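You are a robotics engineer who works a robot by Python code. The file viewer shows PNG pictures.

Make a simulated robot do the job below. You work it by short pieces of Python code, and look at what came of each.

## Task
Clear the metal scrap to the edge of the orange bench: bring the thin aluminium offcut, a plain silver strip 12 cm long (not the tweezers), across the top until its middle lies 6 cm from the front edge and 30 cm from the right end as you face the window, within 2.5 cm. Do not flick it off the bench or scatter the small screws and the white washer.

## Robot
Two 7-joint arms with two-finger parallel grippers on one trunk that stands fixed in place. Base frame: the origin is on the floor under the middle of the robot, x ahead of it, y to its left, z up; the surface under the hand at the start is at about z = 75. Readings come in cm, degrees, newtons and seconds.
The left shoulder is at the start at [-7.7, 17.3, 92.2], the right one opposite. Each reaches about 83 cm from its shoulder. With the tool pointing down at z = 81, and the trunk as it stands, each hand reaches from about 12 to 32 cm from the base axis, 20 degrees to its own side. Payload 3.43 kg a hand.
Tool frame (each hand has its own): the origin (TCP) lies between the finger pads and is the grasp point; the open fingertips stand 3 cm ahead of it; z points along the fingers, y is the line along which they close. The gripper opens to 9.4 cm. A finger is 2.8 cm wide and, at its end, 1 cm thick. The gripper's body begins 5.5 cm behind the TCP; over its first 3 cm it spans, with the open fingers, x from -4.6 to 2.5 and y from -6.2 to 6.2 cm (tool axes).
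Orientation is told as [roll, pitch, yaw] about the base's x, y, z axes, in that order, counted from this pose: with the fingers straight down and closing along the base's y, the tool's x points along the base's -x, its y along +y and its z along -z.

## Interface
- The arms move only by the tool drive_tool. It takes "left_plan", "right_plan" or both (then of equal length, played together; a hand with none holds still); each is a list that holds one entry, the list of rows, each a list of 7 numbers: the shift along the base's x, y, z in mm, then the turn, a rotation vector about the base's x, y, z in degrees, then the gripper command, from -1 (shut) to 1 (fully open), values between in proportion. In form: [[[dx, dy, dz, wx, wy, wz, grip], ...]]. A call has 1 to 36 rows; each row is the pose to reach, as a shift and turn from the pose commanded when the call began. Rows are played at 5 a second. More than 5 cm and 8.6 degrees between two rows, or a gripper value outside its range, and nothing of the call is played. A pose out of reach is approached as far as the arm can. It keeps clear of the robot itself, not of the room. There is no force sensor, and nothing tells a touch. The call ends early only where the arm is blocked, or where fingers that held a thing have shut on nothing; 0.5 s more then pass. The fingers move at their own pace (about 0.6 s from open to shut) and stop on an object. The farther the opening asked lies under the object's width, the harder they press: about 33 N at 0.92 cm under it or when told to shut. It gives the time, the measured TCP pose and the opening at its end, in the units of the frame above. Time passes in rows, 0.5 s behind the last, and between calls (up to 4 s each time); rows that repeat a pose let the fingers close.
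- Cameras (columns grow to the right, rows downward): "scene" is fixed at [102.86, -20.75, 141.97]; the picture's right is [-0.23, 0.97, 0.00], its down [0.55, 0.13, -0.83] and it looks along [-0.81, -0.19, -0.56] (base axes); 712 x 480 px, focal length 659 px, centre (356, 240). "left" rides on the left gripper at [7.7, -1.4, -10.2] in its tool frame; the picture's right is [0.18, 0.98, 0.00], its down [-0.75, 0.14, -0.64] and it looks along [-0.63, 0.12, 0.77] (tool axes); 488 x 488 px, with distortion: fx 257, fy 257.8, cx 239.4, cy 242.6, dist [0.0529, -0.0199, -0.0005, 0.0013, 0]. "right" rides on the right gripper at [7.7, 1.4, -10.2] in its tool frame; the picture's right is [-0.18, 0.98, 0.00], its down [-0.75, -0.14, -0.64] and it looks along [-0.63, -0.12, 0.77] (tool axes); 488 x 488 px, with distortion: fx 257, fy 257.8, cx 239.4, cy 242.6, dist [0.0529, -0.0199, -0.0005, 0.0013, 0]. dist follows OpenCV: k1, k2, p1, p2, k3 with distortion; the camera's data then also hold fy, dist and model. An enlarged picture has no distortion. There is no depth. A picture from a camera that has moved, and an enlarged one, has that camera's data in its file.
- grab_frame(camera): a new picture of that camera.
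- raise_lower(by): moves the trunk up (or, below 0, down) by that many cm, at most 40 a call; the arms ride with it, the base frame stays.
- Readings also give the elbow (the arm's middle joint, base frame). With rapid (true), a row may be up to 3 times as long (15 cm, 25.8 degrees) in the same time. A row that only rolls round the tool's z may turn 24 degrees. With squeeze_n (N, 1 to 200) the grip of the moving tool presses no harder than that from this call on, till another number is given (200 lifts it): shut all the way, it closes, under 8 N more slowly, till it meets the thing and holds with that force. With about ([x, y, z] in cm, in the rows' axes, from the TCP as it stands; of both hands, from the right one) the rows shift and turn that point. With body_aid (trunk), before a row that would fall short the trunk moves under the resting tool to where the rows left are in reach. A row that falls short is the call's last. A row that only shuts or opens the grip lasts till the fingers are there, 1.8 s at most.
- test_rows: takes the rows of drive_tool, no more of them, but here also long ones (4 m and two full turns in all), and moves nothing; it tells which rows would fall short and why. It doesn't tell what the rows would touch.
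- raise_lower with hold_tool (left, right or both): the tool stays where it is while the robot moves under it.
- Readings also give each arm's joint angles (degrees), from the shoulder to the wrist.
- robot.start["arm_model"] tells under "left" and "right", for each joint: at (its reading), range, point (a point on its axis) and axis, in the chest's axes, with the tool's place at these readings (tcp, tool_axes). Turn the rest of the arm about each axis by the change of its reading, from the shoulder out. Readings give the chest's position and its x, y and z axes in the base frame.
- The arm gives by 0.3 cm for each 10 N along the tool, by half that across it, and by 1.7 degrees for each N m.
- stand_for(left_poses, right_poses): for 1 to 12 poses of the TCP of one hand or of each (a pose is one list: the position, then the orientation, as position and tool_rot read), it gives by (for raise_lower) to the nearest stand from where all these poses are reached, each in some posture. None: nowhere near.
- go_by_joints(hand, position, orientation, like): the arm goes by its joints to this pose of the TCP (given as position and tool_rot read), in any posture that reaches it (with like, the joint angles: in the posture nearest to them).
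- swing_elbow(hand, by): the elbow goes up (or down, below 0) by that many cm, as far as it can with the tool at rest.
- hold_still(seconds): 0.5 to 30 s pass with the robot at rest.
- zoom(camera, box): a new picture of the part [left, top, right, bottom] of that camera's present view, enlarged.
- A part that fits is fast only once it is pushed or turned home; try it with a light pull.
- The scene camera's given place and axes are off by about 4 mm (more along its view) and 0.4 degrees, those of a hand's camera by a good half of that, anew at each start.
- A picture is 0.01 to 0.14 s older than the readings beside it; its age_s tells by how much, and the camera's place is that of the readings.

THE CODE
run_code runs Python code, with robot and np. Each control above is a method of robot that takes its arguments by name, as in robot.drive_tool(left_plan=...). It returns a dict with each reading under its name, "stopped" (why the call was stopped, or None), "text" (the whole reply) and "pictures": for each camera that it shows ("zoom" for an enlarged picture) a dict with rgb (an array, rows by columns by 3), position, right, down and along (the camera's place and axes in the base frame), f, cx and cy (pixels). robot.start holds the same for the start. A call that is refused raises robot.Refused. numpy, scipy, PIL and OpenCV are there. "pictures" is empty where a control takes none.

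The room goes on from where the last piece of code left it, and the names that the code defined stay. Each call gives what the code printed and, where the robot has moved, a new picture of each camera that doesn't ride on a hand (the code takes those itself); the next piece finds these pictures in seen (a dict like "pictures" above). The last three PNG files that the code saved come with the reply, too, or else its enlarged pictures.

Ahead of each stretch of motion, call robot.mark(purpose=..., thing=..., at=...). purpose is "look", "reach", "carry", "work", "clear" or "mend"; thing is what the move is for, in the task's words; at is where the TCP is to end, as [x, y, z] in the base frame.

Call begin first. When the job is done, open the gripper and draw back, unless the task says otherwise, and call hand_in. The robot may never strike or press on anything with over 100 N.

Request:
begin()

```text
The code runs in /workdir/runs/start0.
t: 0.0
left_position: [36.1, -4.06, 100.18]
left_tool_rot: [0.0, 0.0, 0.1]
left_opening: 9.4
left_joint angles: [-40.9, 31.6, -0.4, 63.6, -21.8, 89.8, 39.8]
left_elbow: [12.12, 13.73, 117.66]
right_position: [26.61, -33.75, 102.06]
right_tool_rot: [-0.1, 0.0, 0.0]
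right_opening: 9.39
right_joint angles: [7.7, -7.8, 1.3, 90.9, -18.3, 83.8, -8.4]
right_elbow: [-2.97, -28.41, 122.51]
trunk travel left (down, up): [-19.9, 13.6]
chest position: [-10.62, -0.02, 92.73]
chest axes: [[0.9831, 0.0002, -0.1833], [-0.0002, 1.0, 0.0], [0.1833, 0.0, 0.9831]]
at 0 s; pictures: scene
```

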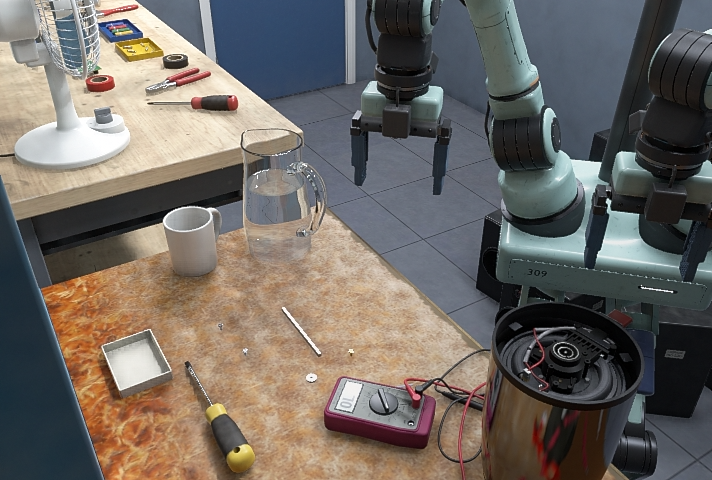

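```python
from PIL import Image
print({k:v for k,v in robot.start.items() if k not in('pictures',)})
p=robot.start['pictures']['scene']
print({k:v for k,v in p.items() if k!='rgb'})
def save(p,name,s=1):
    im=Image.fromarray(p['rgb'])
    if s!=1: im=im.resize((int(im.width*s),int(im.height*s)),Image.LANCZOS)
    im.save(name)
L=robot.grab_frame(camera='left')['pictures']['left']
R=robot.grab_frame(camera='right')['pictures']['right']
save(p,'s.png',2);save(L,'l.png',2);save(R,'r.png',2)
print({k:v for k,v in L.items() if k!='rgb'})
print({k:v for k,v in R.items() if k!='rgb'})
```

```text
{'stopped': None, 'text': 't: 0.0\nleft_position: [36.1, -4.06, 100.18]\nleft_tool_rot: [0.0, 0.0, 0.1]\nleft_opening: 9.4\nleft_joint angles: [-40.9, 31.6, -0.4, 63.6, -21.8, 89.8, 39.8]\nleft_elbow: [12.12, 13.73, 117.66]\nright_position: [26.61, -33.75, 102.06]\nright_tool_rot: [-0.1, 0.0, 0.0]\nright_opening: 9.39\nright_joint angles: [7.7, -7.8, 1.3, 90.9, -18.3, 83.8, -8.4]\nright_elbow: [-2.97, -28.41, 122.51]\ntrunk travel left (down, up): [-19.9, 13.6]\nchest position: [-10.62, -0.02, 92.73]\nchest axes: [[0.9831, 0.0002, -0.1833], [-0.0002, 1.0, 0.0], [0.1833, 0.0, 0.9831]]', 't': 0.0, 'left_position': [36.1, -4.06, 100.18], 'left_tool_rot': [0.0, 0.0, 0.1], 'left_opening': 9.4, 'left_joint angles': [-40.9, 31.6, -0.4, 63.6, -21.8, 89.8, 39.8], 'left_elbow': [12.12, 13.73, 117.66], 'right_position': [26.61, -33.75, 102.06], 'right_tool_rot': [-0.1, 0.0, 0.0], 'right_opening': 9.39, 'right_joint angles': [7.7, -7.8, 1.3, 90.9, -18.3, 83.8, -8.4], 'right_elbow': [-2.97, -28.41, 122.51], 'trunk travel left (down, up)': [-19.9, 13.6], 'chest position': [-10.62, -0.02, 92.73], 'chest axes': [[0.9831, 0.0002, -0.1833], [-0.0002, 1.0, 0.0], [0.1833, 0.0, 0.9831]], 'arm_model': {'left':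 {'at': [-40.94, 31.59, -0.42, 63.57, -21.82, 89.8, 39.75], 'range': [[-129.0, 129.0], [-84.0, 118.0], [-147.0, 147.0], [2.0, 147.0], [-164.0, 164.0], [-115.0, 115.0], [-172.0, 172.0]], 'point': [[3.0, 11.92, -14.85], [3.0, 17.34, 0.0], [6.83, 17.05, 8.88], [18.06, 13.89, 28.52], [25.5, 8.81, 33.23], [40.81, -4.13, 36.01], [42.09, -4.13, 29.13]], 'axis': [[0.0, 0.3429, 0.9394], [0.6553, 0.7096, -0.259], [-0.3957, 0.0303, -0.9179], [0.6506, 0.7147, -0.2568], [-0.7566, 0.6392, -0.1377], [0.6284, 0.769, 0.1172], [-0.1835, 0.0001, 0.983]], 'slides': [False, False, False, False, False, False, False], 'tcp': [44.57, -4.13, 15.86], 'tool_axes': [[-0.983, -0.0003, -0.1835], [-0.0003, 1.0, -0.0002], [0.1835, -0.0001, -0.983]]}, 'right': {'at': [7.66, -7.78, 1.28, 90.94, -18.28, 83.79, -8.36], 'range': [[-129.0, 129.0], [-84.0, 118.0], [-147.0, 147.0], [2.0, 147.0], [-164.0, 164.0], [-115.0, 115.0], [-172.0, 172.0]], 'point': [[3.0, -11.92, -14.85], [3.0, -17.34, 0.0], [1.7, -20.47, 9.06], [2.17, -28.28, 30.52], [11.15, -30.81, 34.56], [31.12, -33.73, 36.05], [32.4, -33.73, 29.17]], 'axis': [[0.0, 0.3429, -0.9394], [0.1334, 0.931, 0.3398], [-0.1341, -0.3228, 0.9369], [0.1114, 0.9346, 0.3379], [0.9868, -0.1443, 0.0739], [0.1427, 0.9894, 0.0266], [0.1832, 0.0, -0.9831]], 'slides': [False, False, False, False, False, False, False], 'tcp': [34.88, -33.73, 15.9], 'tool_axes': [[-0.9831, -0.0002, -0.1832], [-0.0002, 1.0, 0.0], [0.1832, 0.0, -0.9831]]}}}
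{'position': array([102.86, -20.75, 141.97]), 'right': array([-0.2325,  0.9726,  0.    ]), 'down': array([ 0.5451,  0.1303, -0.8282]), 'along': array([-0.8055, -0.1925, -0.5604]), 'f': 659.4, 'cx': 356.0, 'cy': 240.0, 'age_s': 0.086}
{'position': array([ 28.32,  -5.51, 110.58]), 'right': array([-1.861e-01,  9.825e-01, -3.000e-04]), 'down': array([0.753 , 0.1428, 0.6423]), 'along': array([ 0.6311,  0.1193, -0.7665]), 'f': 257.0, 'cx': 239.4, 'cy': 242.6, 'fy': 257.8, 'dist': array([ 0.0529, -0.0199, -0.0005,  0.0013,  0.    ]), 'model': 'radial', 'age_s': 0.113}
{'position': array([ 18.97, -32.43, 112.09]), 'right': array([ 0.1845,  0.9828, -0.0016]), 'down': array([ 0.754 , -0.1406,  0.6418]), 'along': array([ 0.6305, -0.1196, -0.7669]), 'f': 257.0, 'cx': 239.4, 'cy': 242.6, 'fy': 257.8, 'dist': array([ 0.0529, -0.0199, -0.0005,  0.0013,  0.    ]), 'model': 'radial', 'age_s': 0.096}
at 0 s; pictures: s.png, l.png, r.png
```

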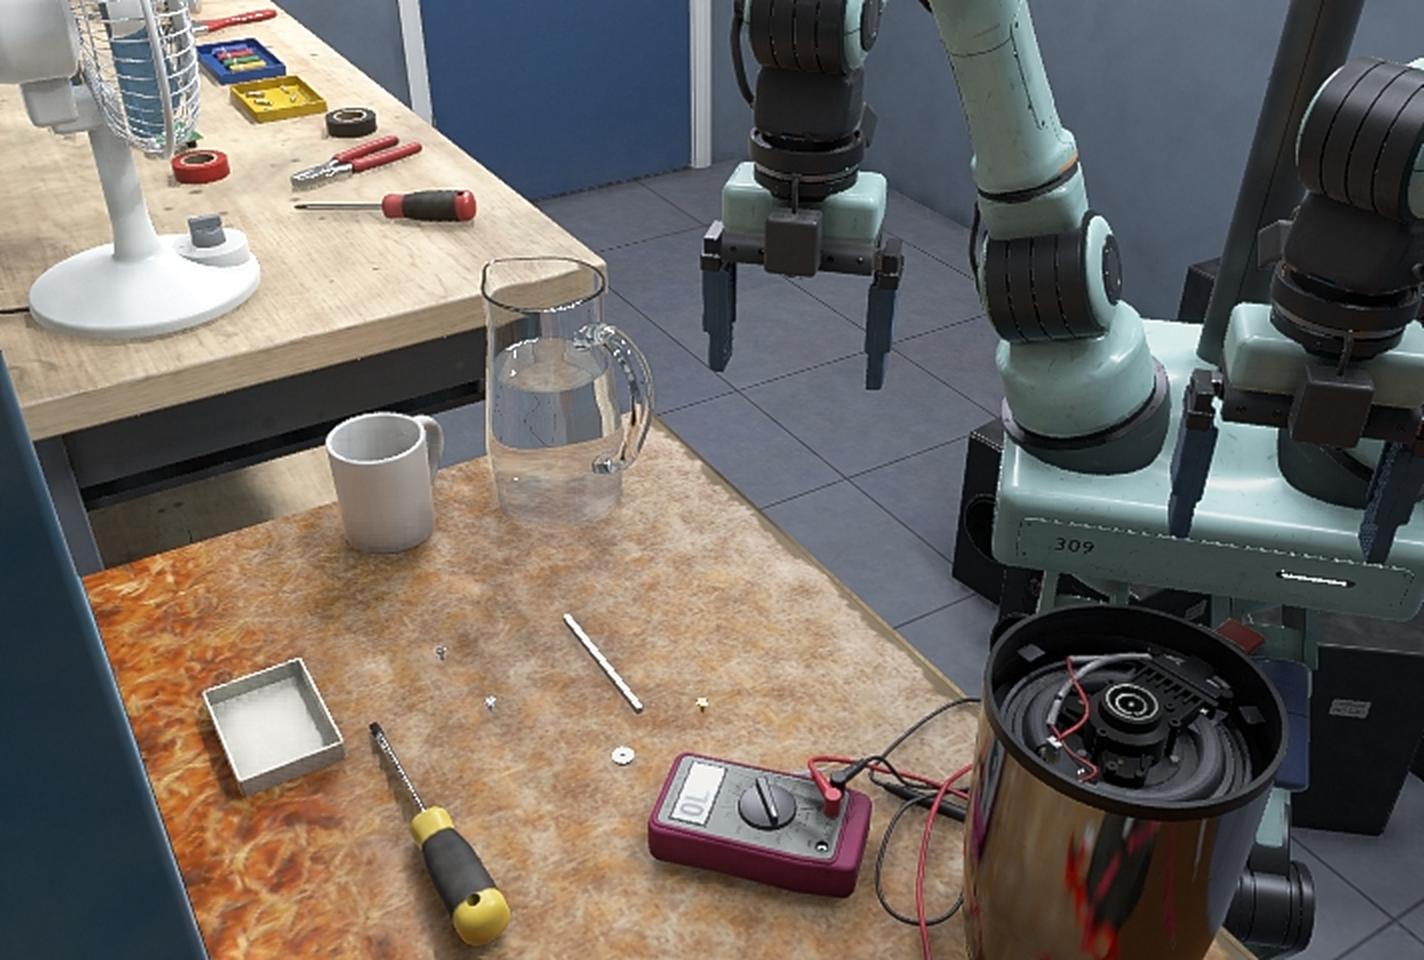

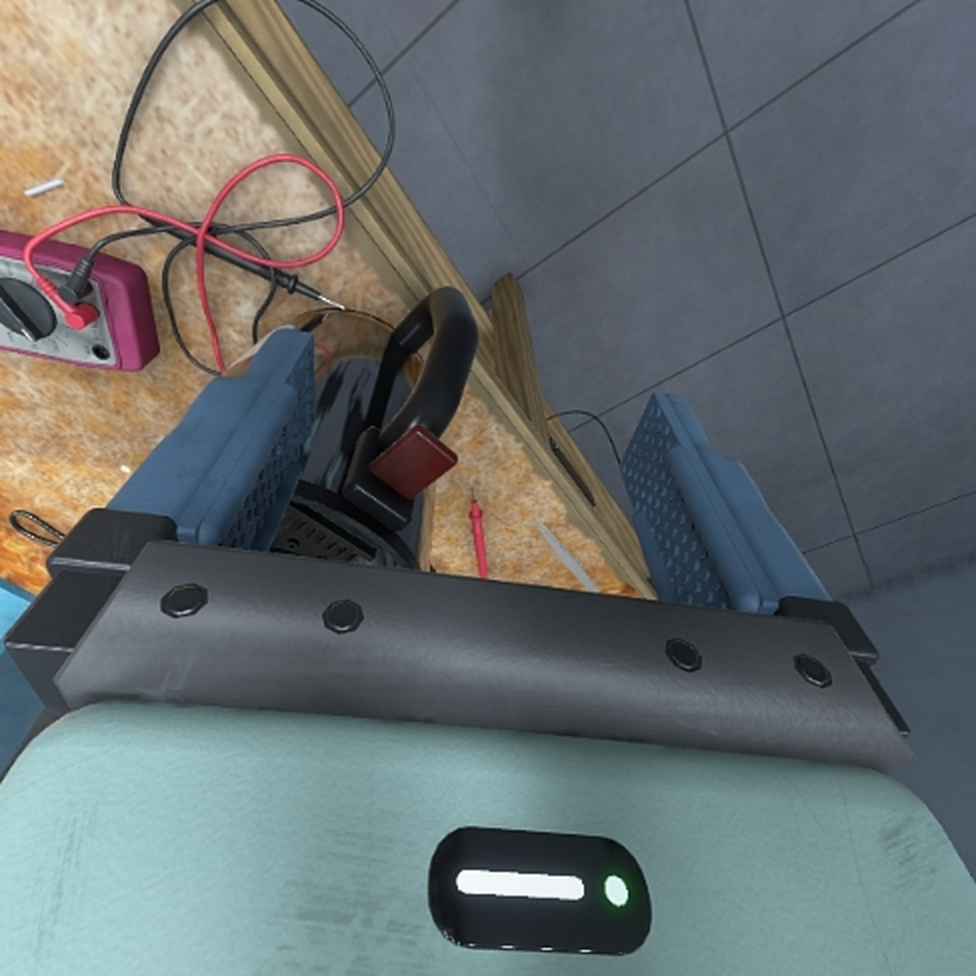

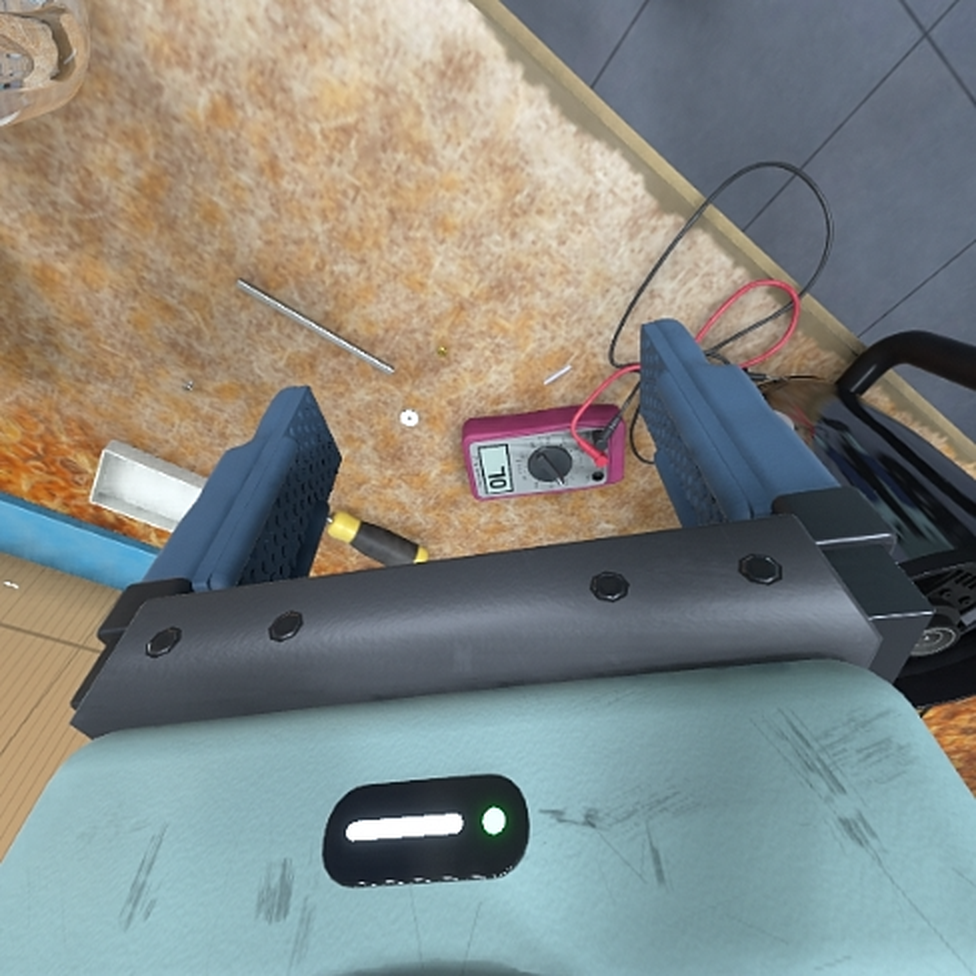

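```python
import cv2
S=robot.start['pictures']['scene']
def ray(p,u,v):
    if 'dist' in p and p.get('dist') is not None:
        K=np.array([[p['f'],0,p['cx']],[0,p.get('fy',p['f']),p['cy']],[0,0,1]])
        x,y=cv2.undistortPoints(np.array([[[u,v]]],float),K,np.array(p['dist']))[0,0]
    else:
        x=(u-p['cx'])/p['f'];y=(v-p['cy'])/p.get('fy',p['f'])
    d=np.array(p['along'])+x*np.array(p['right'])+y*np.array(p['down'])
    return np.array(p['position'],float),d/np.linalg.norm(d)
def onz(p,u,v,z=75):
    o,d=ray(p,u,v);return o+d*(z-o[2])/d[2]
def tri(*rs):
    A=np.zeros((3,3));b=np.zeros(3)
    for o,d in rs:
        M=np.eye(3)-np.outer(d,d);A+=M;b+=M@o
    x=np.linalg.solve(A,b)
    return x,[np.linalg.norm(np.cross(x-o,d)) for o,d in rs]
np.set_printoptions(precision=2,suppress=True)
for n,a,b in [('e1',(567,616),(240,284)),('e2',(640,710),(393,371)),('washer',(623,755),(409,417)),('brass',(702,704),(442,351)),('screw',(440,653),(188,385))]:
    print(n,tri(ray(S,a[0]/2,a[1]/2),ray(R,b[0]/2,b[1]/2)),onz(S,a[0]/2,a[1]/2),onz(R,b[0]/2,b[1]/2))
Z1=robot.zoom(camera='scene',box=[240,280,380,400])['pictures']['zoom']
Z2=robot.zoom(camera='scene',box=[230,170,410,300])['pictures']['zoom']
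Z3=robot.zoom(camera='right',box=[100,110,240,250])['pictures']['zoom']
for z in (Z1,Z2,Z3): print({k:(v if k!='rgb' else v.shape) for k,v in z.items()})
save(Z1,'z1.png');save(Z2,'z2.png');save(Z3,'z3.png')
```

```text
e1 (array([ 28.2 , -50.6 ,  75.54]), [np.float64(0.3945051397810736), np.float64(0.39450513978109214)]) [ 27.81 -50.41  75.  ] [ 28.36 -51.32  75.  ]
e2 (array([ 36.56, -42.3 ,  75.1 ]), [np.float64(0.3852577433007552), np.float64(0.3852577433007501)]) [ 36.56 -41.93  75.  ] [ 36.67 -42.73  75.  ]
washer (array([ 40.96, -42.26,  74.95]), [np.float64(0.37737460338978357), np.float64(0.3773746033897674)]) [ 41.09 -41.85  75.  ] [ 41.01 -42.64  75.  ]
brass (array([ 35.43, -38.02,  75.55]), [np.float64(0.4141098731803504), np.float64(0.4141098731803628)]) [ 34.93 -37.73  75.  ] [ 35.74 -38.52  75.  ]
screw (array([ 34.65, -58.36,  75.64]), [np.float64(0.2933049707653943), np.float64(0.29330497076540374)]) [ 34.19 -58.39  75.  ] [ 34.96 -59.18  75.  ]
{'position': array([102.86, -20.75, 141.97]), 'right': array([-0.23,  0.97,  0.  ]), 'down': array([ 0.55,  0.13, -0.83]), 'along': array([-0.81, -0.19, -0.56]), 'f': 2637.6, 'cx': 540.0, 'cy': -160.0, 'age_s': 0.086, 'rgb': (480, 712, 3)}
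{'position': array([102.86, -20.75, 141.97]), 'right': array([-0.23,  0.97,  0.  ]), 'down': array([ 0.55,  0.13, -0.83]), 'along': array([-0.81, -0.19, -0.56]), 'f': 2434.7, 'cx': 488.9, 'cy': 258.5, 'age_s': 0.086, 'rgb': (480, 712, 3)}
{'position': array([ 18.97, -32.43, 112.09]), 'right': array([ 0.18,  0.98, -0.  ]), 'down': array([ 0.75, -0.14,  0.64]), 'along': array([ 0.63, -0.12, -0.77]), 'f': 905.6, 'cx': 485.7, 'cy': 460.7, 'age_s': 0.096, 'rgb': (488, 488, 3)}
at 0 s; pictures: z1.png, z2.png, z3.png
```

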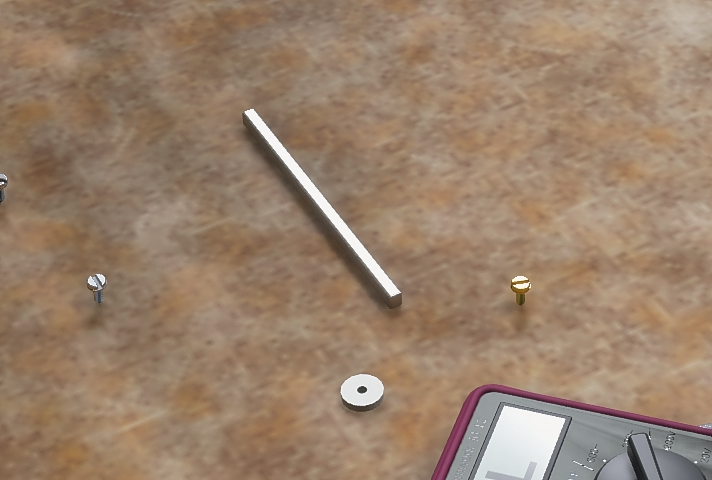

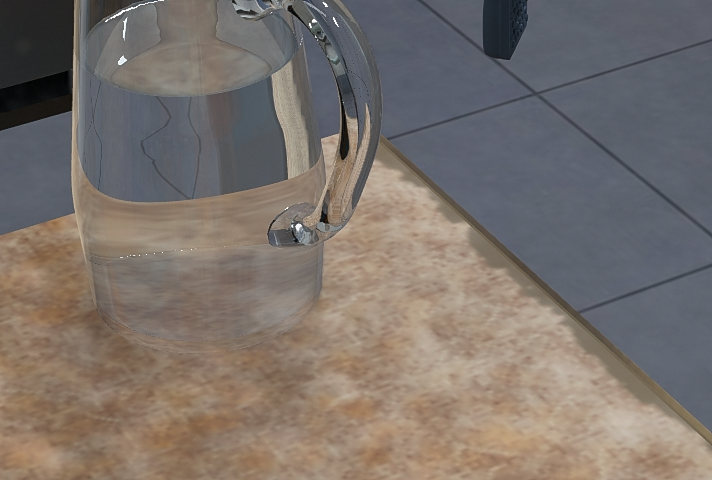

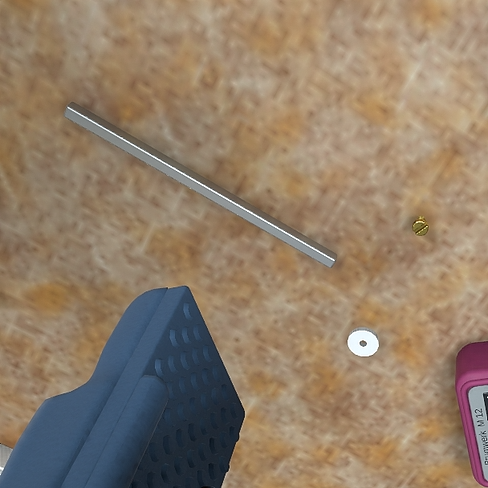

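```python
def proj(p,P):
    P=np.asarray(P,float);d=P-np.array(p['position'])
    z=d@np.array(p['along']);x=d@np.array(p['right'])/z;y=d@np.array(p['down'])/z
    if p.get('dist') is not None:
        k1,k2,p1,p2,k3=p['dist'];r2=x*x+y*y
        bad=r2>2.2
        f=1+k1*r2+k2*r2*r2
        x,y=x*f+2*p1*x*y+p2*(r2+2*x*x),y*f+p1*(r2+2*y*y)+2*p2*x*y
        x=np.where(bad,1e3,x)
    u=x*p['f']+p['cx'];v=y*p.get('fy',p['f'])+p['cy']
    u=np.where(z>0,u,-1e4)
    return np.stack([u,v],-1)
def ortho(p,x0,x1,y0,y1,s=8,z=75,grid=10):
    xs=np.arange(x1,x0,-1/s);ys=np.arange(y1,y0,-1/s)
    X,Y=np.meshgrid(xs,ys,indexing='ij')
    uv=proj(p,np.stack([X,Y,np.full_like(X,z)],-1)).astype(np.float32)
    im=cv2.remap(p['rgb'],uv[...,0],uv[...,1],cv2.INTER_CUBIC)
    im=np.ascontiguousarray(im)
    for x in range(int(np.ceil(x0/grid))*grid,int(x1)+1,grid):
        r=int((x1-x)*s);cv2.line(im,(0,r),(im.shape[1],r),(0,255,0),1);cv2.putText(im,str(x),(2,r-2),0,0.45,(0,255,255))
    for y in range(int(np.ceil(y0/grid))*grid,int(y1)+1,grid):
        c=int((y1-y)*s);cv2.line(im,(c,0),(c,im.shape[0]),(0,255,0),1);cv2.putText(im,str(y),(c+2,12),0,0.45,(0,255,255))
    return im
Image.fromarray(ortho(S,-20,80,-100,20)).save('o1.png')
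Image.fromarray(ortho(R,-20,80,-100,20)).save('o2.png')
Image.fromarray(ortho(L,0,110,-60,60)).save('o3.png')
```

```text
at 0 s; pictures: o1.png, o2.png, o3.png
```

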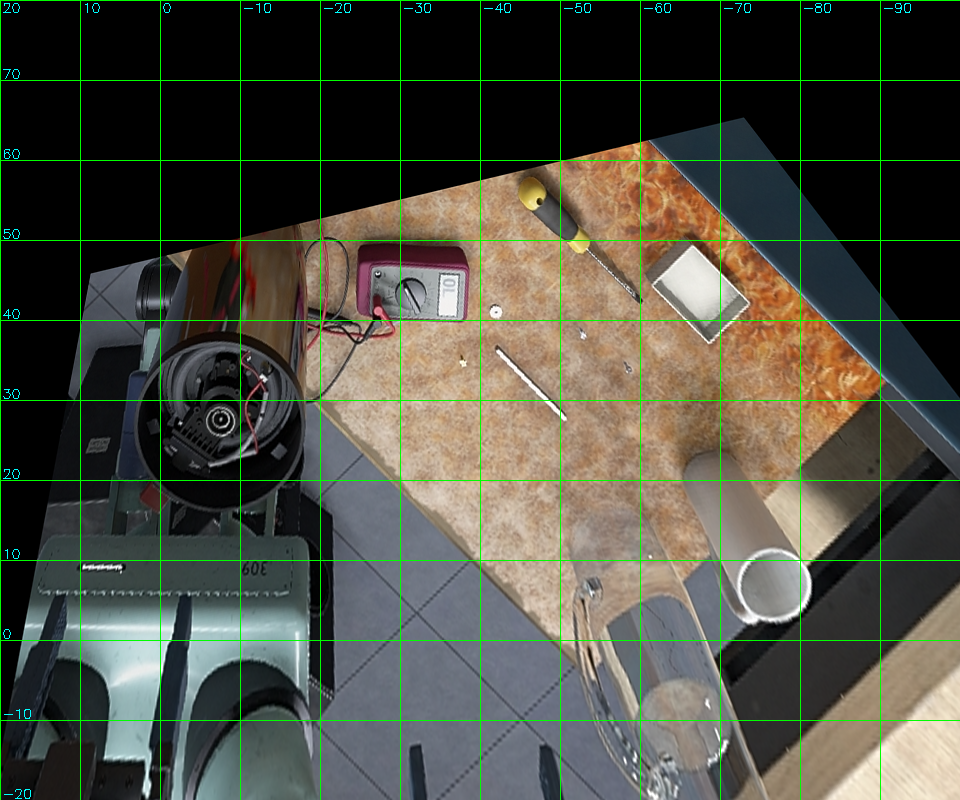

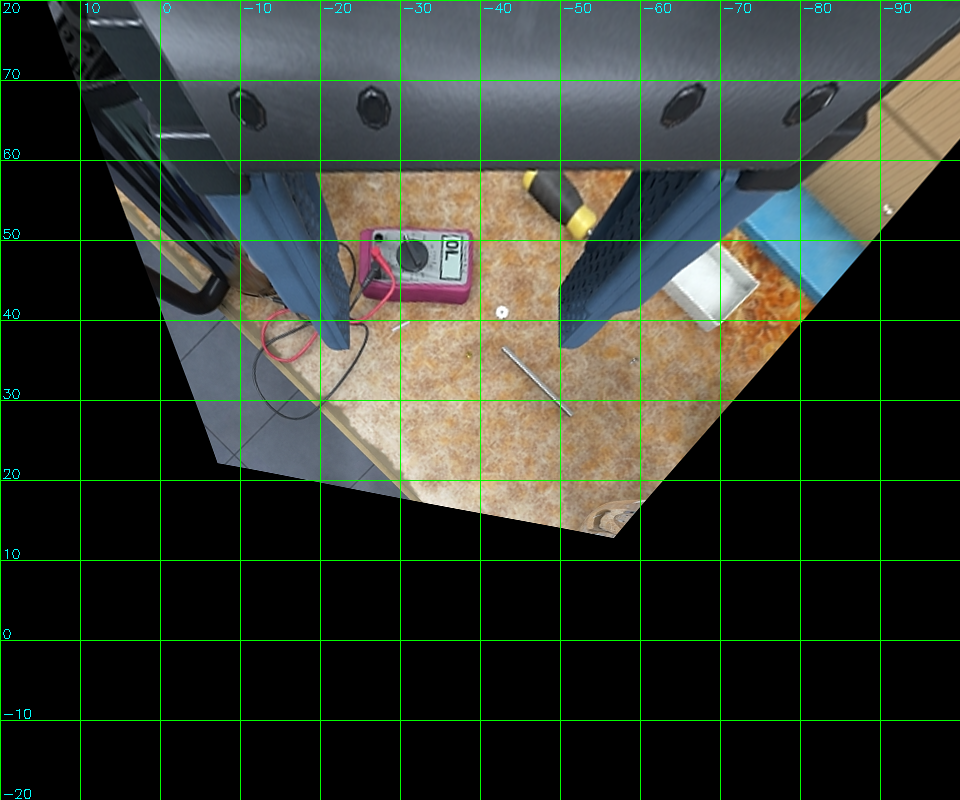

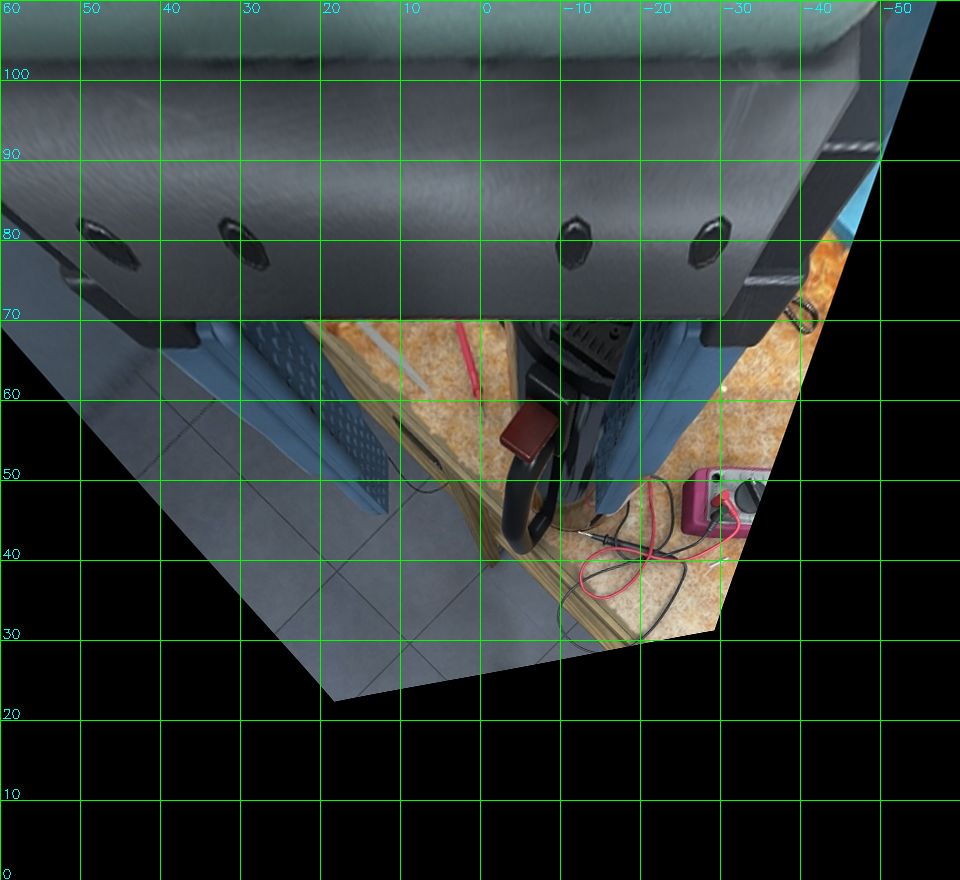

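```python
Za=robot.zoom(camera='scene',box=[310,195,510,365])['pictures']['zoom']
Zb=robot.zoom(camera='scene',box=[30,200,260,320])['pictures']['zoom']
Zc=robot.zoom(camera='right',box=[220,0,440,220])['pictures']['zoom']
save(Za,'z1.png',1.5);save(Zb,'z2.png',1.5);save(Zc,'z3.png',2)
```

```text
at 0 s; pictures: z1.png, z2.png, z3.png
```

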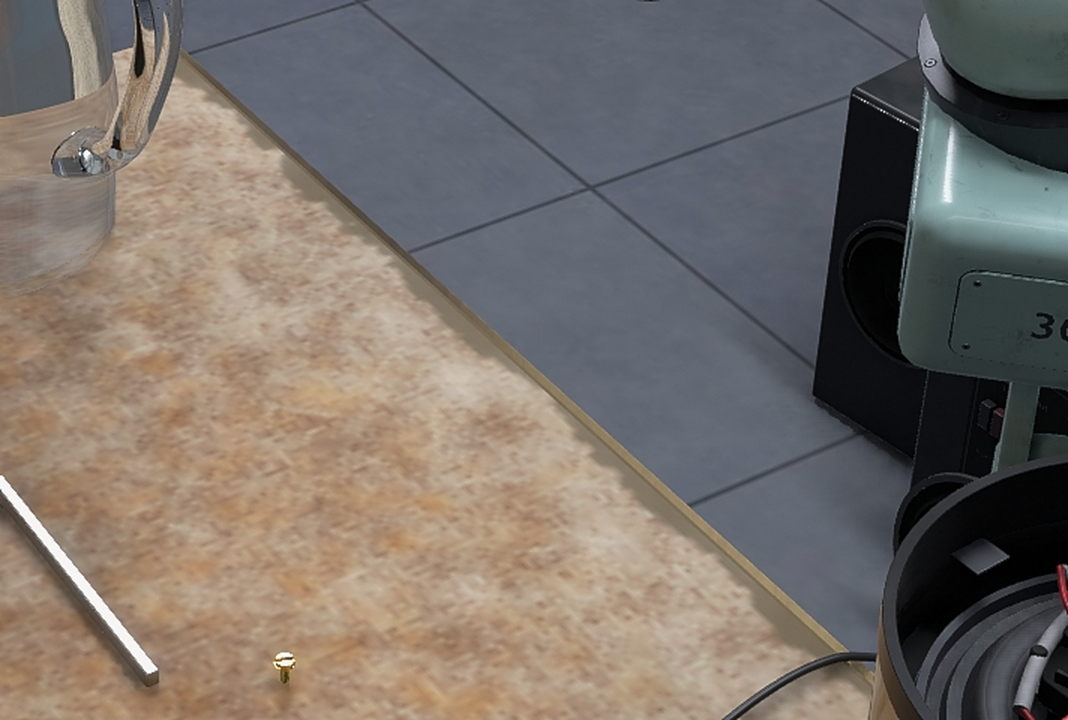

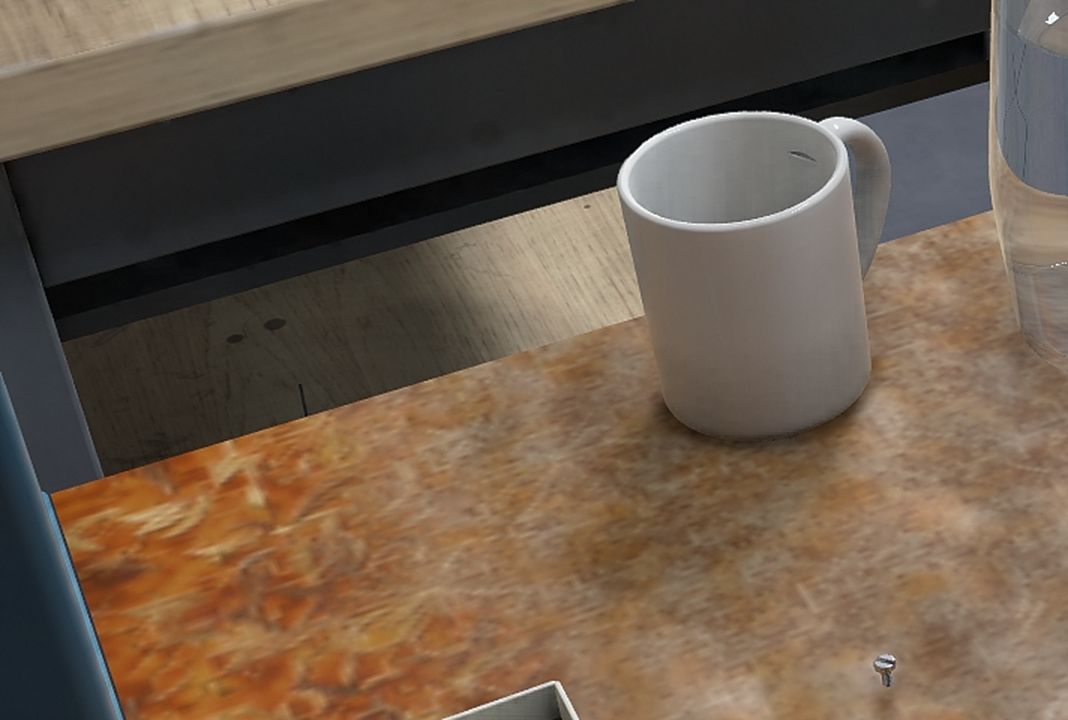

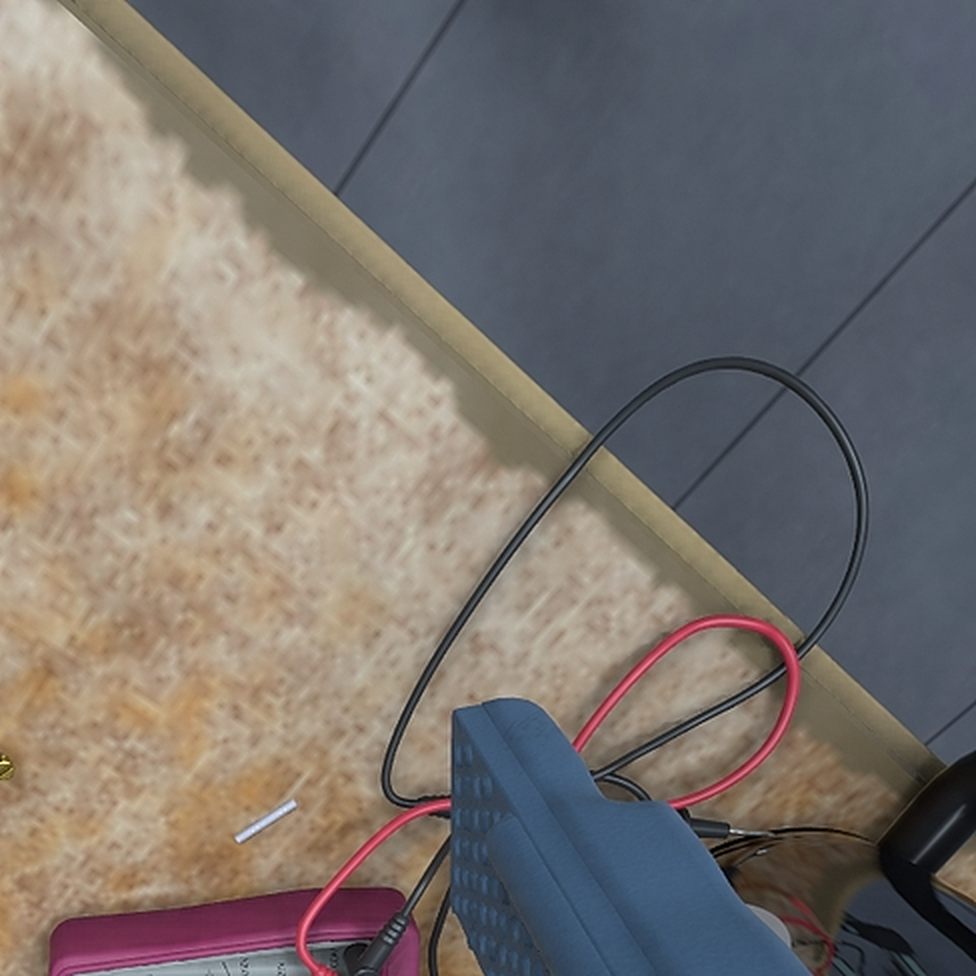

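```python
fe=np.array([onz(Za,u/1.5,v/1.5)[:2] for u,v in [(189,53),(410,253),(690,505),(848,650)]])
re=np.array([onz(Zb,u/1.5,v/1.5)[:2] for u,v in [(52,493),(305,416),(643,315),(882,243),(992,210)]]+[onz(Za,120/1.5,51/1.5)[:2]])
fr=np.array([onz(Zc,u/2,v/2)[:2] for u,v in [(129,0),(336,194),(676,511),(928,747)]])
fr2=np.array([onz(Zc,u/2,v/2)[:2] for u,v in [(80,0),(300,210),(660,550)]])
def fit(P):
    c=P.mean(0);d=np.linalg.svd(P-c)[2][0];return c,d*np.sign(d[0])
c1,e=fit(fe);c2,n=fit(re)
t=np.linalg.solve(np.c_[e,-n],c2-c1);C=c1+t[0]*e
print('corner',C,'e',np.degrees(np.arctan2(e[1],e[0])),'n',np.degrees(np.arctan2(n[1],n[0])))
def bench(P): 
    P=np.asarray(P)[...,:2]-C;return np.stack([P@e,P@n],-1)
print(bench(fe),bench(re),bench(fr),bench(fr2))
a=onz(Z1,248.5,110.5,75.5);b=onz(Z1,396,296,75.5)
print('bar scene',a,b,np.linalg.norm(a-b),bench(a),bench(b),(a+b)/2)
a2=onz(Z3,67,111,75.5);b2=onz(Z3,333,263,75.5)
print('bar hand',a2,b2,np.linalg.norm(a2-b2),bench(a2),bench(b2),(a2+b2)/2)
print('target',C+30*e+6*n)
for nme,uv in dict(brass=(521,304),washer=(362,395),s2=(99,302)).items():
    P=onz(Z1,*uv);print(nme,P,bench(P))
# jug
P=onz(Z2,210,292);print('jug base',P,bench(P), onz(Z2,97,300),onz(Z2,323,285))
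for z in (90,92,94,96): print(z,onz(S,272,141,z))
for z in (83,85,87): 
    P=onz(S,327,195,z);print('handle',P,bench(P))
print(robot.stand_for(right_poses=[[32.4,-46.8,78.1,0,0,45],[22,-36,78.1,0,0,45],[32.4,-46.8,86,0,0,45],[22,-36,92,0,0,45]])['text'])
```

```text
corner [ -4.45 -52.87] e 44.77481775374226 n -45.65275978866466
[[ 1.79 -0.01]
 [20.46 -0.15]
 [39.18 -0.33]
 [48.08 -0.33]] [[-0.37 52.64]
 [-0.36 43.94]
 [-0.23 31.39]
 [-0.16 21.74]
 [-0.12 17.08]
 [-0.02  2.64]] [[30.82 -0.13]
 [37.28 -0.21]
 [50.65 -0.42]
 [63.75 -0.6 ]] [[29.87  0.53]
 [36.75  0.56]
 [51.16  0.55]]
bar scene [ 28.3  -50.27  75.5 ] [ 36.86 -41.82  75.5 ] 12.031230426045141 [25.08 21.04] [37.11 20.98] [ 32.58 -46.05  75.5 ]
bar hand [ 28.14 -51.18  75.5 ] [ 36.52 -42.7   75.5 ] 11.919615697184266 [24.32 21.58] [36.24 21.37] [ 32.33 -46.94  75.5 ]
target [ 21.04 -36.03]
brass [ 35.72 -37.5   75.  ] [39.34 17.09]
washer [ 41.32 -41.78  75.  ] [40.3  24.07]
s2 [ 39.15 -52.29  75.  ] [31.35 30.07]
jug base [ 12.52 -56.14  75.  ] [ 9.74 14.2 ] [ 14.41 -61.18  75.  ] [ 10.68 -51.02  75.  ]
90 [  0.64 -60.79  90.  ]
92 [  4.57 -59.25  92.  ]
94 [  8.5  -57.71  94.  ]
96 [ 12.44 -56.17  96.  ]
handle [  5.43 -49.33  83.  ] [9.51 4.38]
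handle [  8.74 -48.36  85.  ] [12.54  6.  ]
handle [ 12.04 -47.39  87.  ] [15.57  7.61]
by: 10.0
at 0 s; pictures: scene
```

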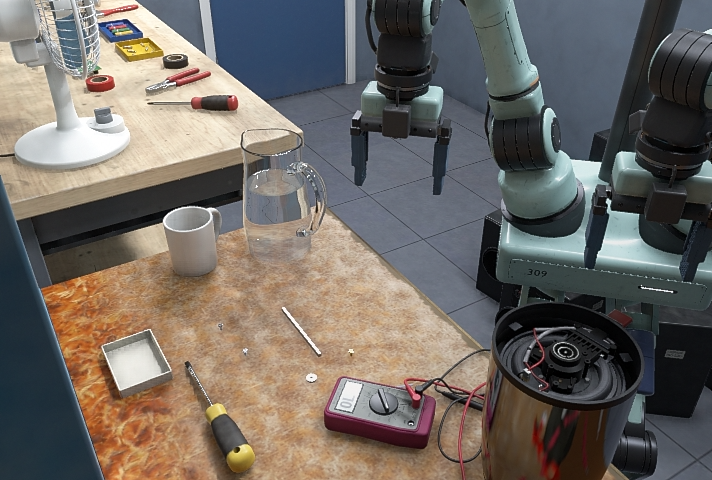

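```python
from scipy.spatial.transform import Rotation as Rot
p0=np.array(robot.start['right_position'])
def row(P,yaw,g,p0=p0): return [*(10*(np.array(P)-p0)).tolist(),0,0,yaw,g]
rows=[row([32.4,-46.7,86],45,0),row([32.4,-46.7,82],45,0),row([32.4,-46.7,78.1],45,0),row([27,-41,78.1],45,0),row([21,-36.3,78.1],45,0),row([21,-36.3,92],45,0)]
r=robot.test_rows(right_plan=[rows]);print(r['text'])
for P in ([32.4,-46.7,78.1],[21,-36.3,78.1],[32.4,-46.7,86]):
    print(P,robot.stand_for(right_poses=[P+[0,0,45]])['text'])
```

```text
every row is in reach
[32.4, -46.7, 78.1] by: 0.0
[21, -36.3, 78.1] by: 0.0
[32.4, -46.7, 86] by: 10.0
at 0 s; pictures: scene
```

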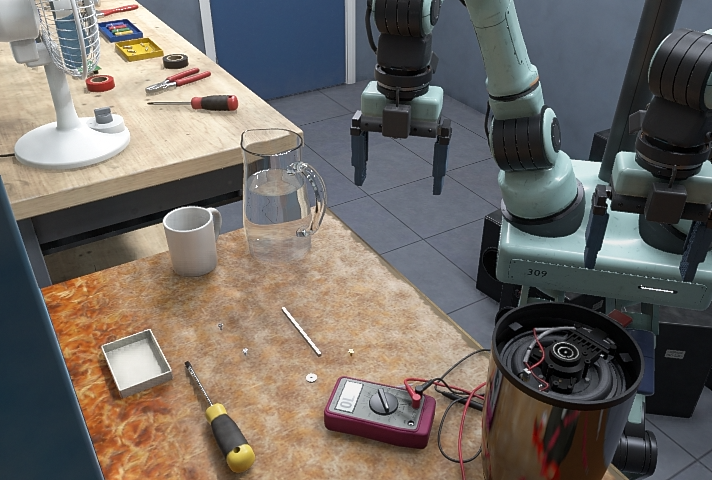

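```python
M=robot.start['arm_model']['right']
cp=np.array(robot.start['chest position']);cA=np.array(robot.start['chest axes']).T
def fk(q,pts=False):
    T=np.eye(4);out=[]
    for i in range(7):
        a=np.array(M['axis'][i]);a/=np.linalg.norm(a);p=np.array(M['point'][i])
        out.append(cp+cA@(T[:3,:3]@p+T[:3,3]))
        Rm=Rot.from_rotvec(a*np.radians(q[i]-M['at'][i])).as_matrix()
        Ti=np.eye(4);Ti[:3,:3]=Rm;Ti[:3,3]=p-Rm@p;T=T@Ti
    P=cp+cA@(T[:3,:3]@np.array(M['tcp'])+T[:3,3]);Rm=cA@T[:3,:3]@np.array(M['tool_axes']).T
    return (P,Rm,out) if pts else (P,Rm)
R0=np.diag([-1.,1,-1])
def ik(q,P,Rt):
    q=np.array(q,float)
    for it in range(30):
        p,Rm=fk(q);er=np.r_[P-p,20*Rot.from_matrix(Rt@Rm.T).as_rotvec()]
        if np.linalg.norm(er)<1e-3:break
        J=np.zeros((6,7))
        for i in range(7):
            qq=q.copy();qq[i]+=.01;p2,R2=fk(qq);J[:,i]=np.r_[p2-p,20*Rot.from_matrix(R2@Rm.T).as_rotvec()]/.01
        q+=np.linalg.pinv(J)@er
    return q
q=np.array(M['at']);print(fk(q))
way=[(p0,0),(np.array([32.4,-46.7,86]),45),(np.array([32.4,-46.7,78.1]),45),(np.array([21,-36.3,78.1]),45),(np.array([21,-36.3,92]),45)]
for (A,ya),(B,yb) in zip(way[:-1],way[1:]):
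    for s in np.linspace(0,1,11)[1:]:
        q=ik(q,A+(B-A)*s,Rot.from_euler('z',ya+(yb-ya)*s,degrees=True).as_matrix()@R0)
    o=fk(q,True)[2];print(B,q,'elbow',o[3],'wrist',o[5])
```

```text
(array([ 26.59, -33.74, 101.97]), array([[-1., -0., -0.],
       [-0.,  1.,  0.],
       [ 0.,  0., -1.]]))
[ 32.4 -46.7  86. ] [ 21.22  15.57  -9.85  81.31  -9.83  64.16 -74.34] elbow [  8.01 -32.31 116.32] wrist [ 32.4  -46.71 106.5 ]
[ 32.4 -46.7  78.1] [ 23.39  21.77 -10.18  86.43  -8.89  52.59 -74.88] elbow [ 10.32 -33.39 113.89] wrist [ 32.4  -46.71  98.6 ]
[ 21.  -36.3  78.1] [ 16.11   1.3  -11.16 125.09 -20.83  36.51 -59.14] elbow [  1.55 -30.1  120.55] wrist [ 21.   -36.31  98.6 ]
[ 21.  -36.3  92. ] [ 12.59 -13.11  -6.4  113.66 -18.45  63.47 -59.93] elbow [ -5.9  -27.97 122.78] wrist [ 21.   -36.31 112.5 ]
at 0 s; pictures: none, as the robot has not moved
```

```python
def ease(N): 
    s=np.arange(1,N+1)/N;return s*s*(3-2*s)
def G(w): return 2*w/9.4-1
cmd=p0.copy()
goal=np.array([32.4,-46.7,82.0])
robot.mark(purpose='reach',thing='thin aluminium offcut',at=[32.4,-46.7,78.1])
rows=[[*(10*s*(goal-cmd)).tolist(),0,0,45*s,float(1+(G(3.2)-1)*s)] for s in ease(12)]
r=robot.drive_tool(right_plan=[rows]);print(r['text']);cmd=goal
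R1=robot.grab_frame(camera='right')['pictures']['right']
Z4=robot.zoom(camera='right',box=[140,70,360,290])['pictures']['zoom']
Z5=robot.zoom(camera='scene',box=[230,260,380,390])['pictures']['zoom']
save(R1,'r.png',2);save(Z4,'z1.png',2);save(Z5,'z2.png',1.5)
```

```text
t: 3.0
left_position: [36.1, -4.07, 100.19]
left_tool_rot: [0.0, 0.0, 0.1]
left_opening: 9.4
left_joint angles: [-40.9, 31.6, -0.4, 63.6, -21.8, 89.8, 39.8]
left_elbow: [12.12, 13.73, 117.66]
right_position: [32.38, -46.65, 82.02]
right_tool_rot: [0.0, -0.1, 45.0]
right_opening: 3.27
right_joint angles: [23.2, 18.4, -9.0, 84.6, -9.7, 57.9, -74.4]
right_elbow: [9.07, -32.86, 115.41]
right joints allow a turn about the tool's z of: [290.0, -100.0]
trunk travel left (down, up): [-19.9, 13.6]
chest position: [-10.62, -0.02, 92.73]
chest axes: [[0.9831, 0.0, -0.1832], [0.0, 1.0, 0.0], [0.1832, 0.0, 0.9831]]
at 3 s; pictures: scene, r.png, z1.png, z2.png
```

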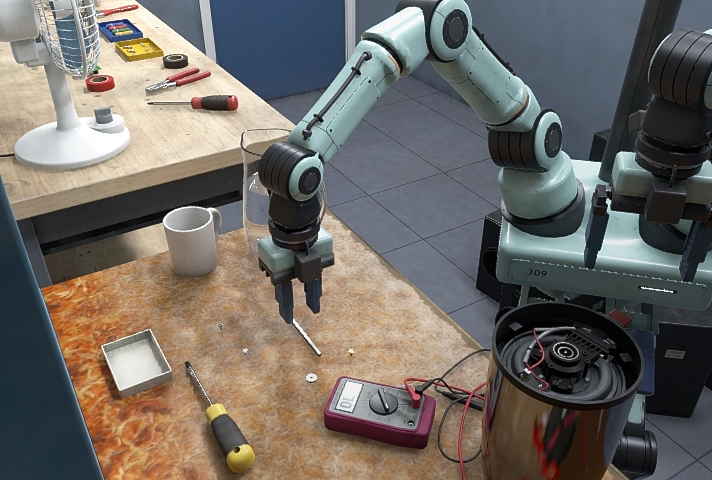

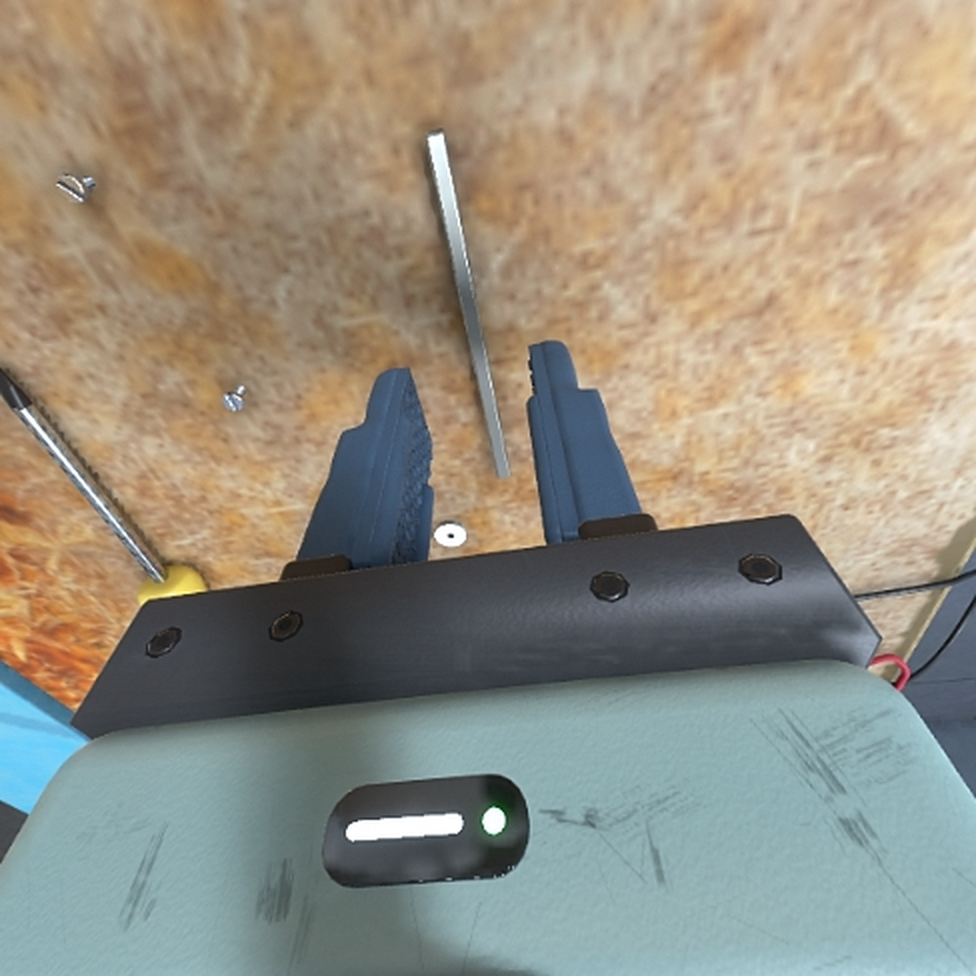

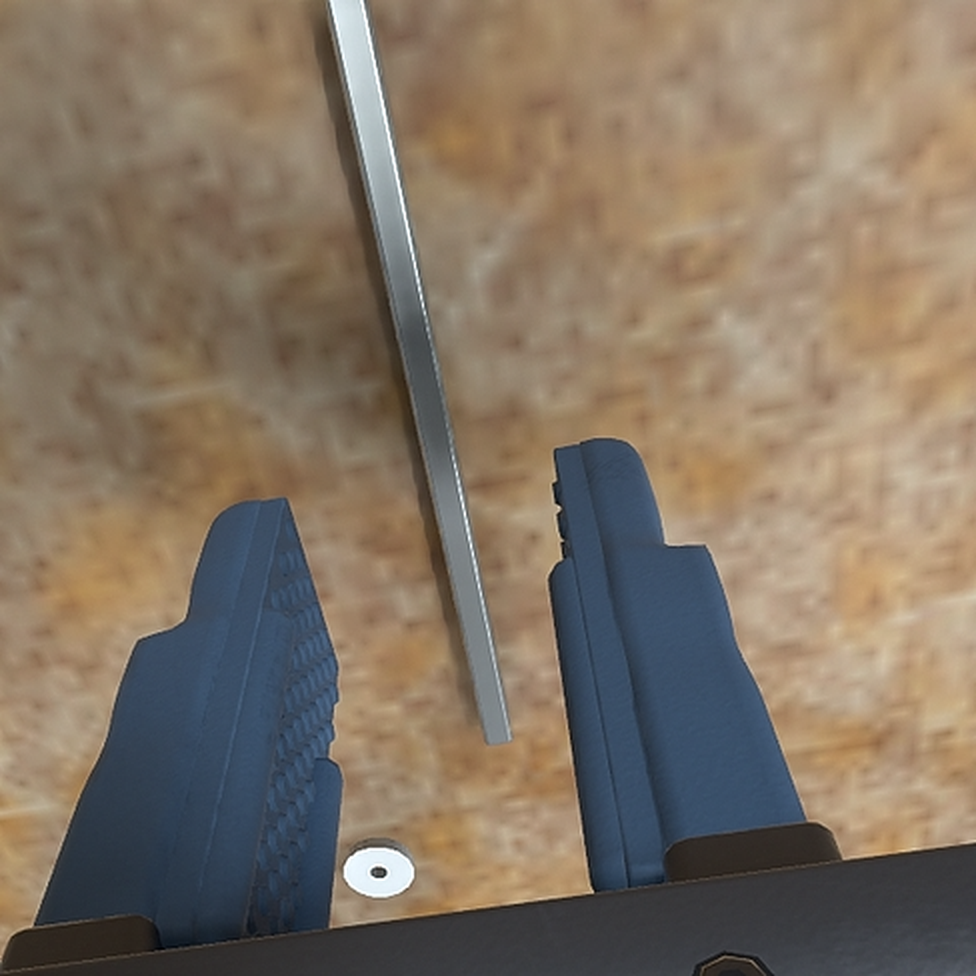

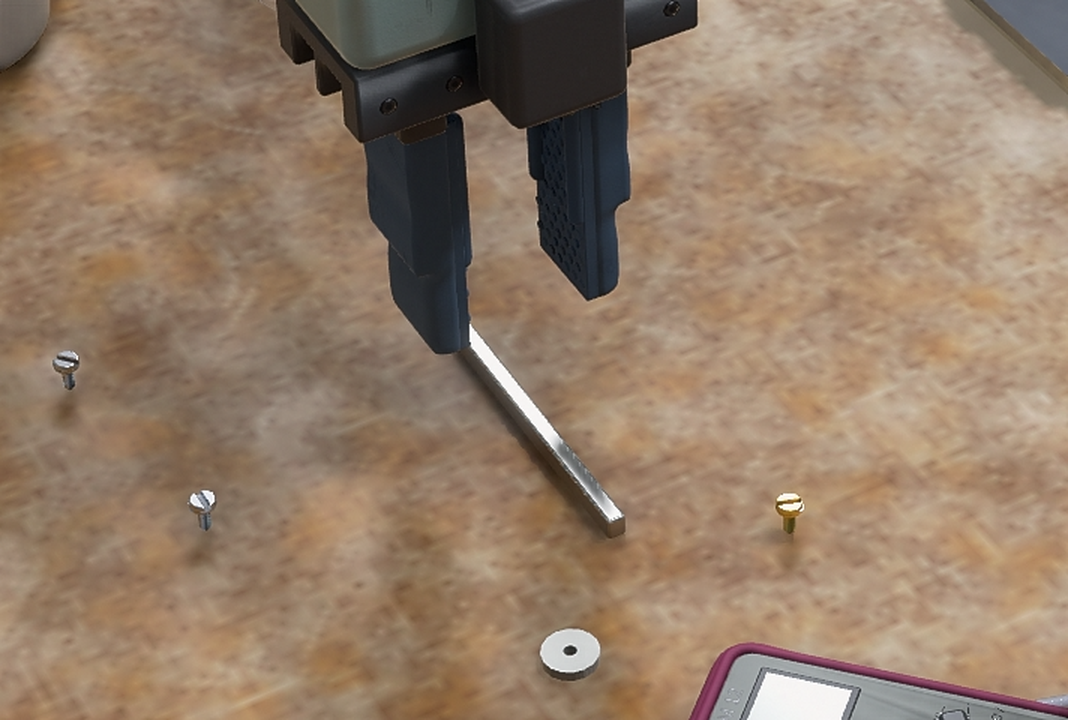

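```python
Z6=robot.zoom(camera='right',box=[130,50,350,270])['pictures']['zoom']
save(Z6,'z1.png',2)
print({k:v for k,v in R1.items() if k!='rgb'})
for z in (75,75.25,75.5,75.75):
    A=onz(R1,435/2,133/2,z);B=onz(Z4,499/2,743/2,z);print(z,A,B,np.linalg.norm(A-B),(A+B)/2,np.degrees(np.arctan2(*(B-A)[[1,0]])))
print('washer',tri(ray(Z4,378.5/2,872/2),ray(Z3,363,343.5)))
print('end2',tri(ray(Z4,499/2,743/2),ray(Z3,333,263)))
print('end1',tri(ray(R1,435/2,133/2),ray(Z3,67,111)))
tcp=np.array(r['right_position']);Rt=Rot.from_euler('xyz',r['right_tool_rot'],degrees=True).as_matrix()@R0
for t in ([1.4,-1.63,3],[1.4,1.63,3],[-1.4,-1.63,3],[-1.4,1.63,3]):
    P=tcp+Rt@np.array(t);print(t,proj(Z4,P)*2,proj(Z5,P)*1.5)
```

```text
{'position': array([ 26.02, -51.1 ,  92.11]), 'right': array([-0.56,  0.83,  0.  ]), 'down': array([0.63, 0.43, 0.64]), 'along': array([ 0.53,  0.36, -0.76]), 'f': 257.0, 'cx': 239.4, 'cy': 242.6, 'fy': 257.8, 'dist': array([ 0.05, -0.02, -0.  ,  0.  ,  0.  ]), 'model': 'radial', 'age_s': 0.106}
75 [ 28.25 -51.    75.  ] [ 36.94 -42.29  75.  ] 12.3081484006522 [ 32.6  -46.65  75.  ] 45.09115186353671
75.25 [ 28.22 -51.01  75.25] [ 36.78 -42.42  75.25] 12.128309879310125 [ 32.5  -46.71  75.25] 45.09115186353671
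75.5 [ 28.19 -51.01  75.5 ] [ 36.62 -42.54  75.5 ] 11.948471357968034 [ 32.4  -46.78  75.5 ] 45.09115186353671
75.75 [ 28.15 -51.01  75.75] [ 36.46 -42.67  75.75] 11.768632836625951 [ 32.31 -46.84  75.75] 45.09115186353671
washer (array([ 40.85, -42.54,  75.44]), [np.float64(0.01967674007994886), np.float64(0.019676740079960748)])
end2 (array([ 36.45, -42.66,  75.71]), [np.float64(0.03213738529153828), np.float64(0.03213738529154068)])
end1 (array([ 28.1 , -51.02,  75.81]), [np.float64(0.04326351988738778), np.float64(0.04326351988739499)])
[1.4, -1.63, 3] [298.07 493.31] [406.54 270.43]
[1.4, 1.63, 3] [558.96 447.74] [515.17 229.61]
[-1.4, -1.63, 3] [350.91 673.53] [454.16 329.41]
[-1.4, 1.63, 3] [583.7 637.5] [564.32 286.89]
at 3 s; pictures: z1.png
```

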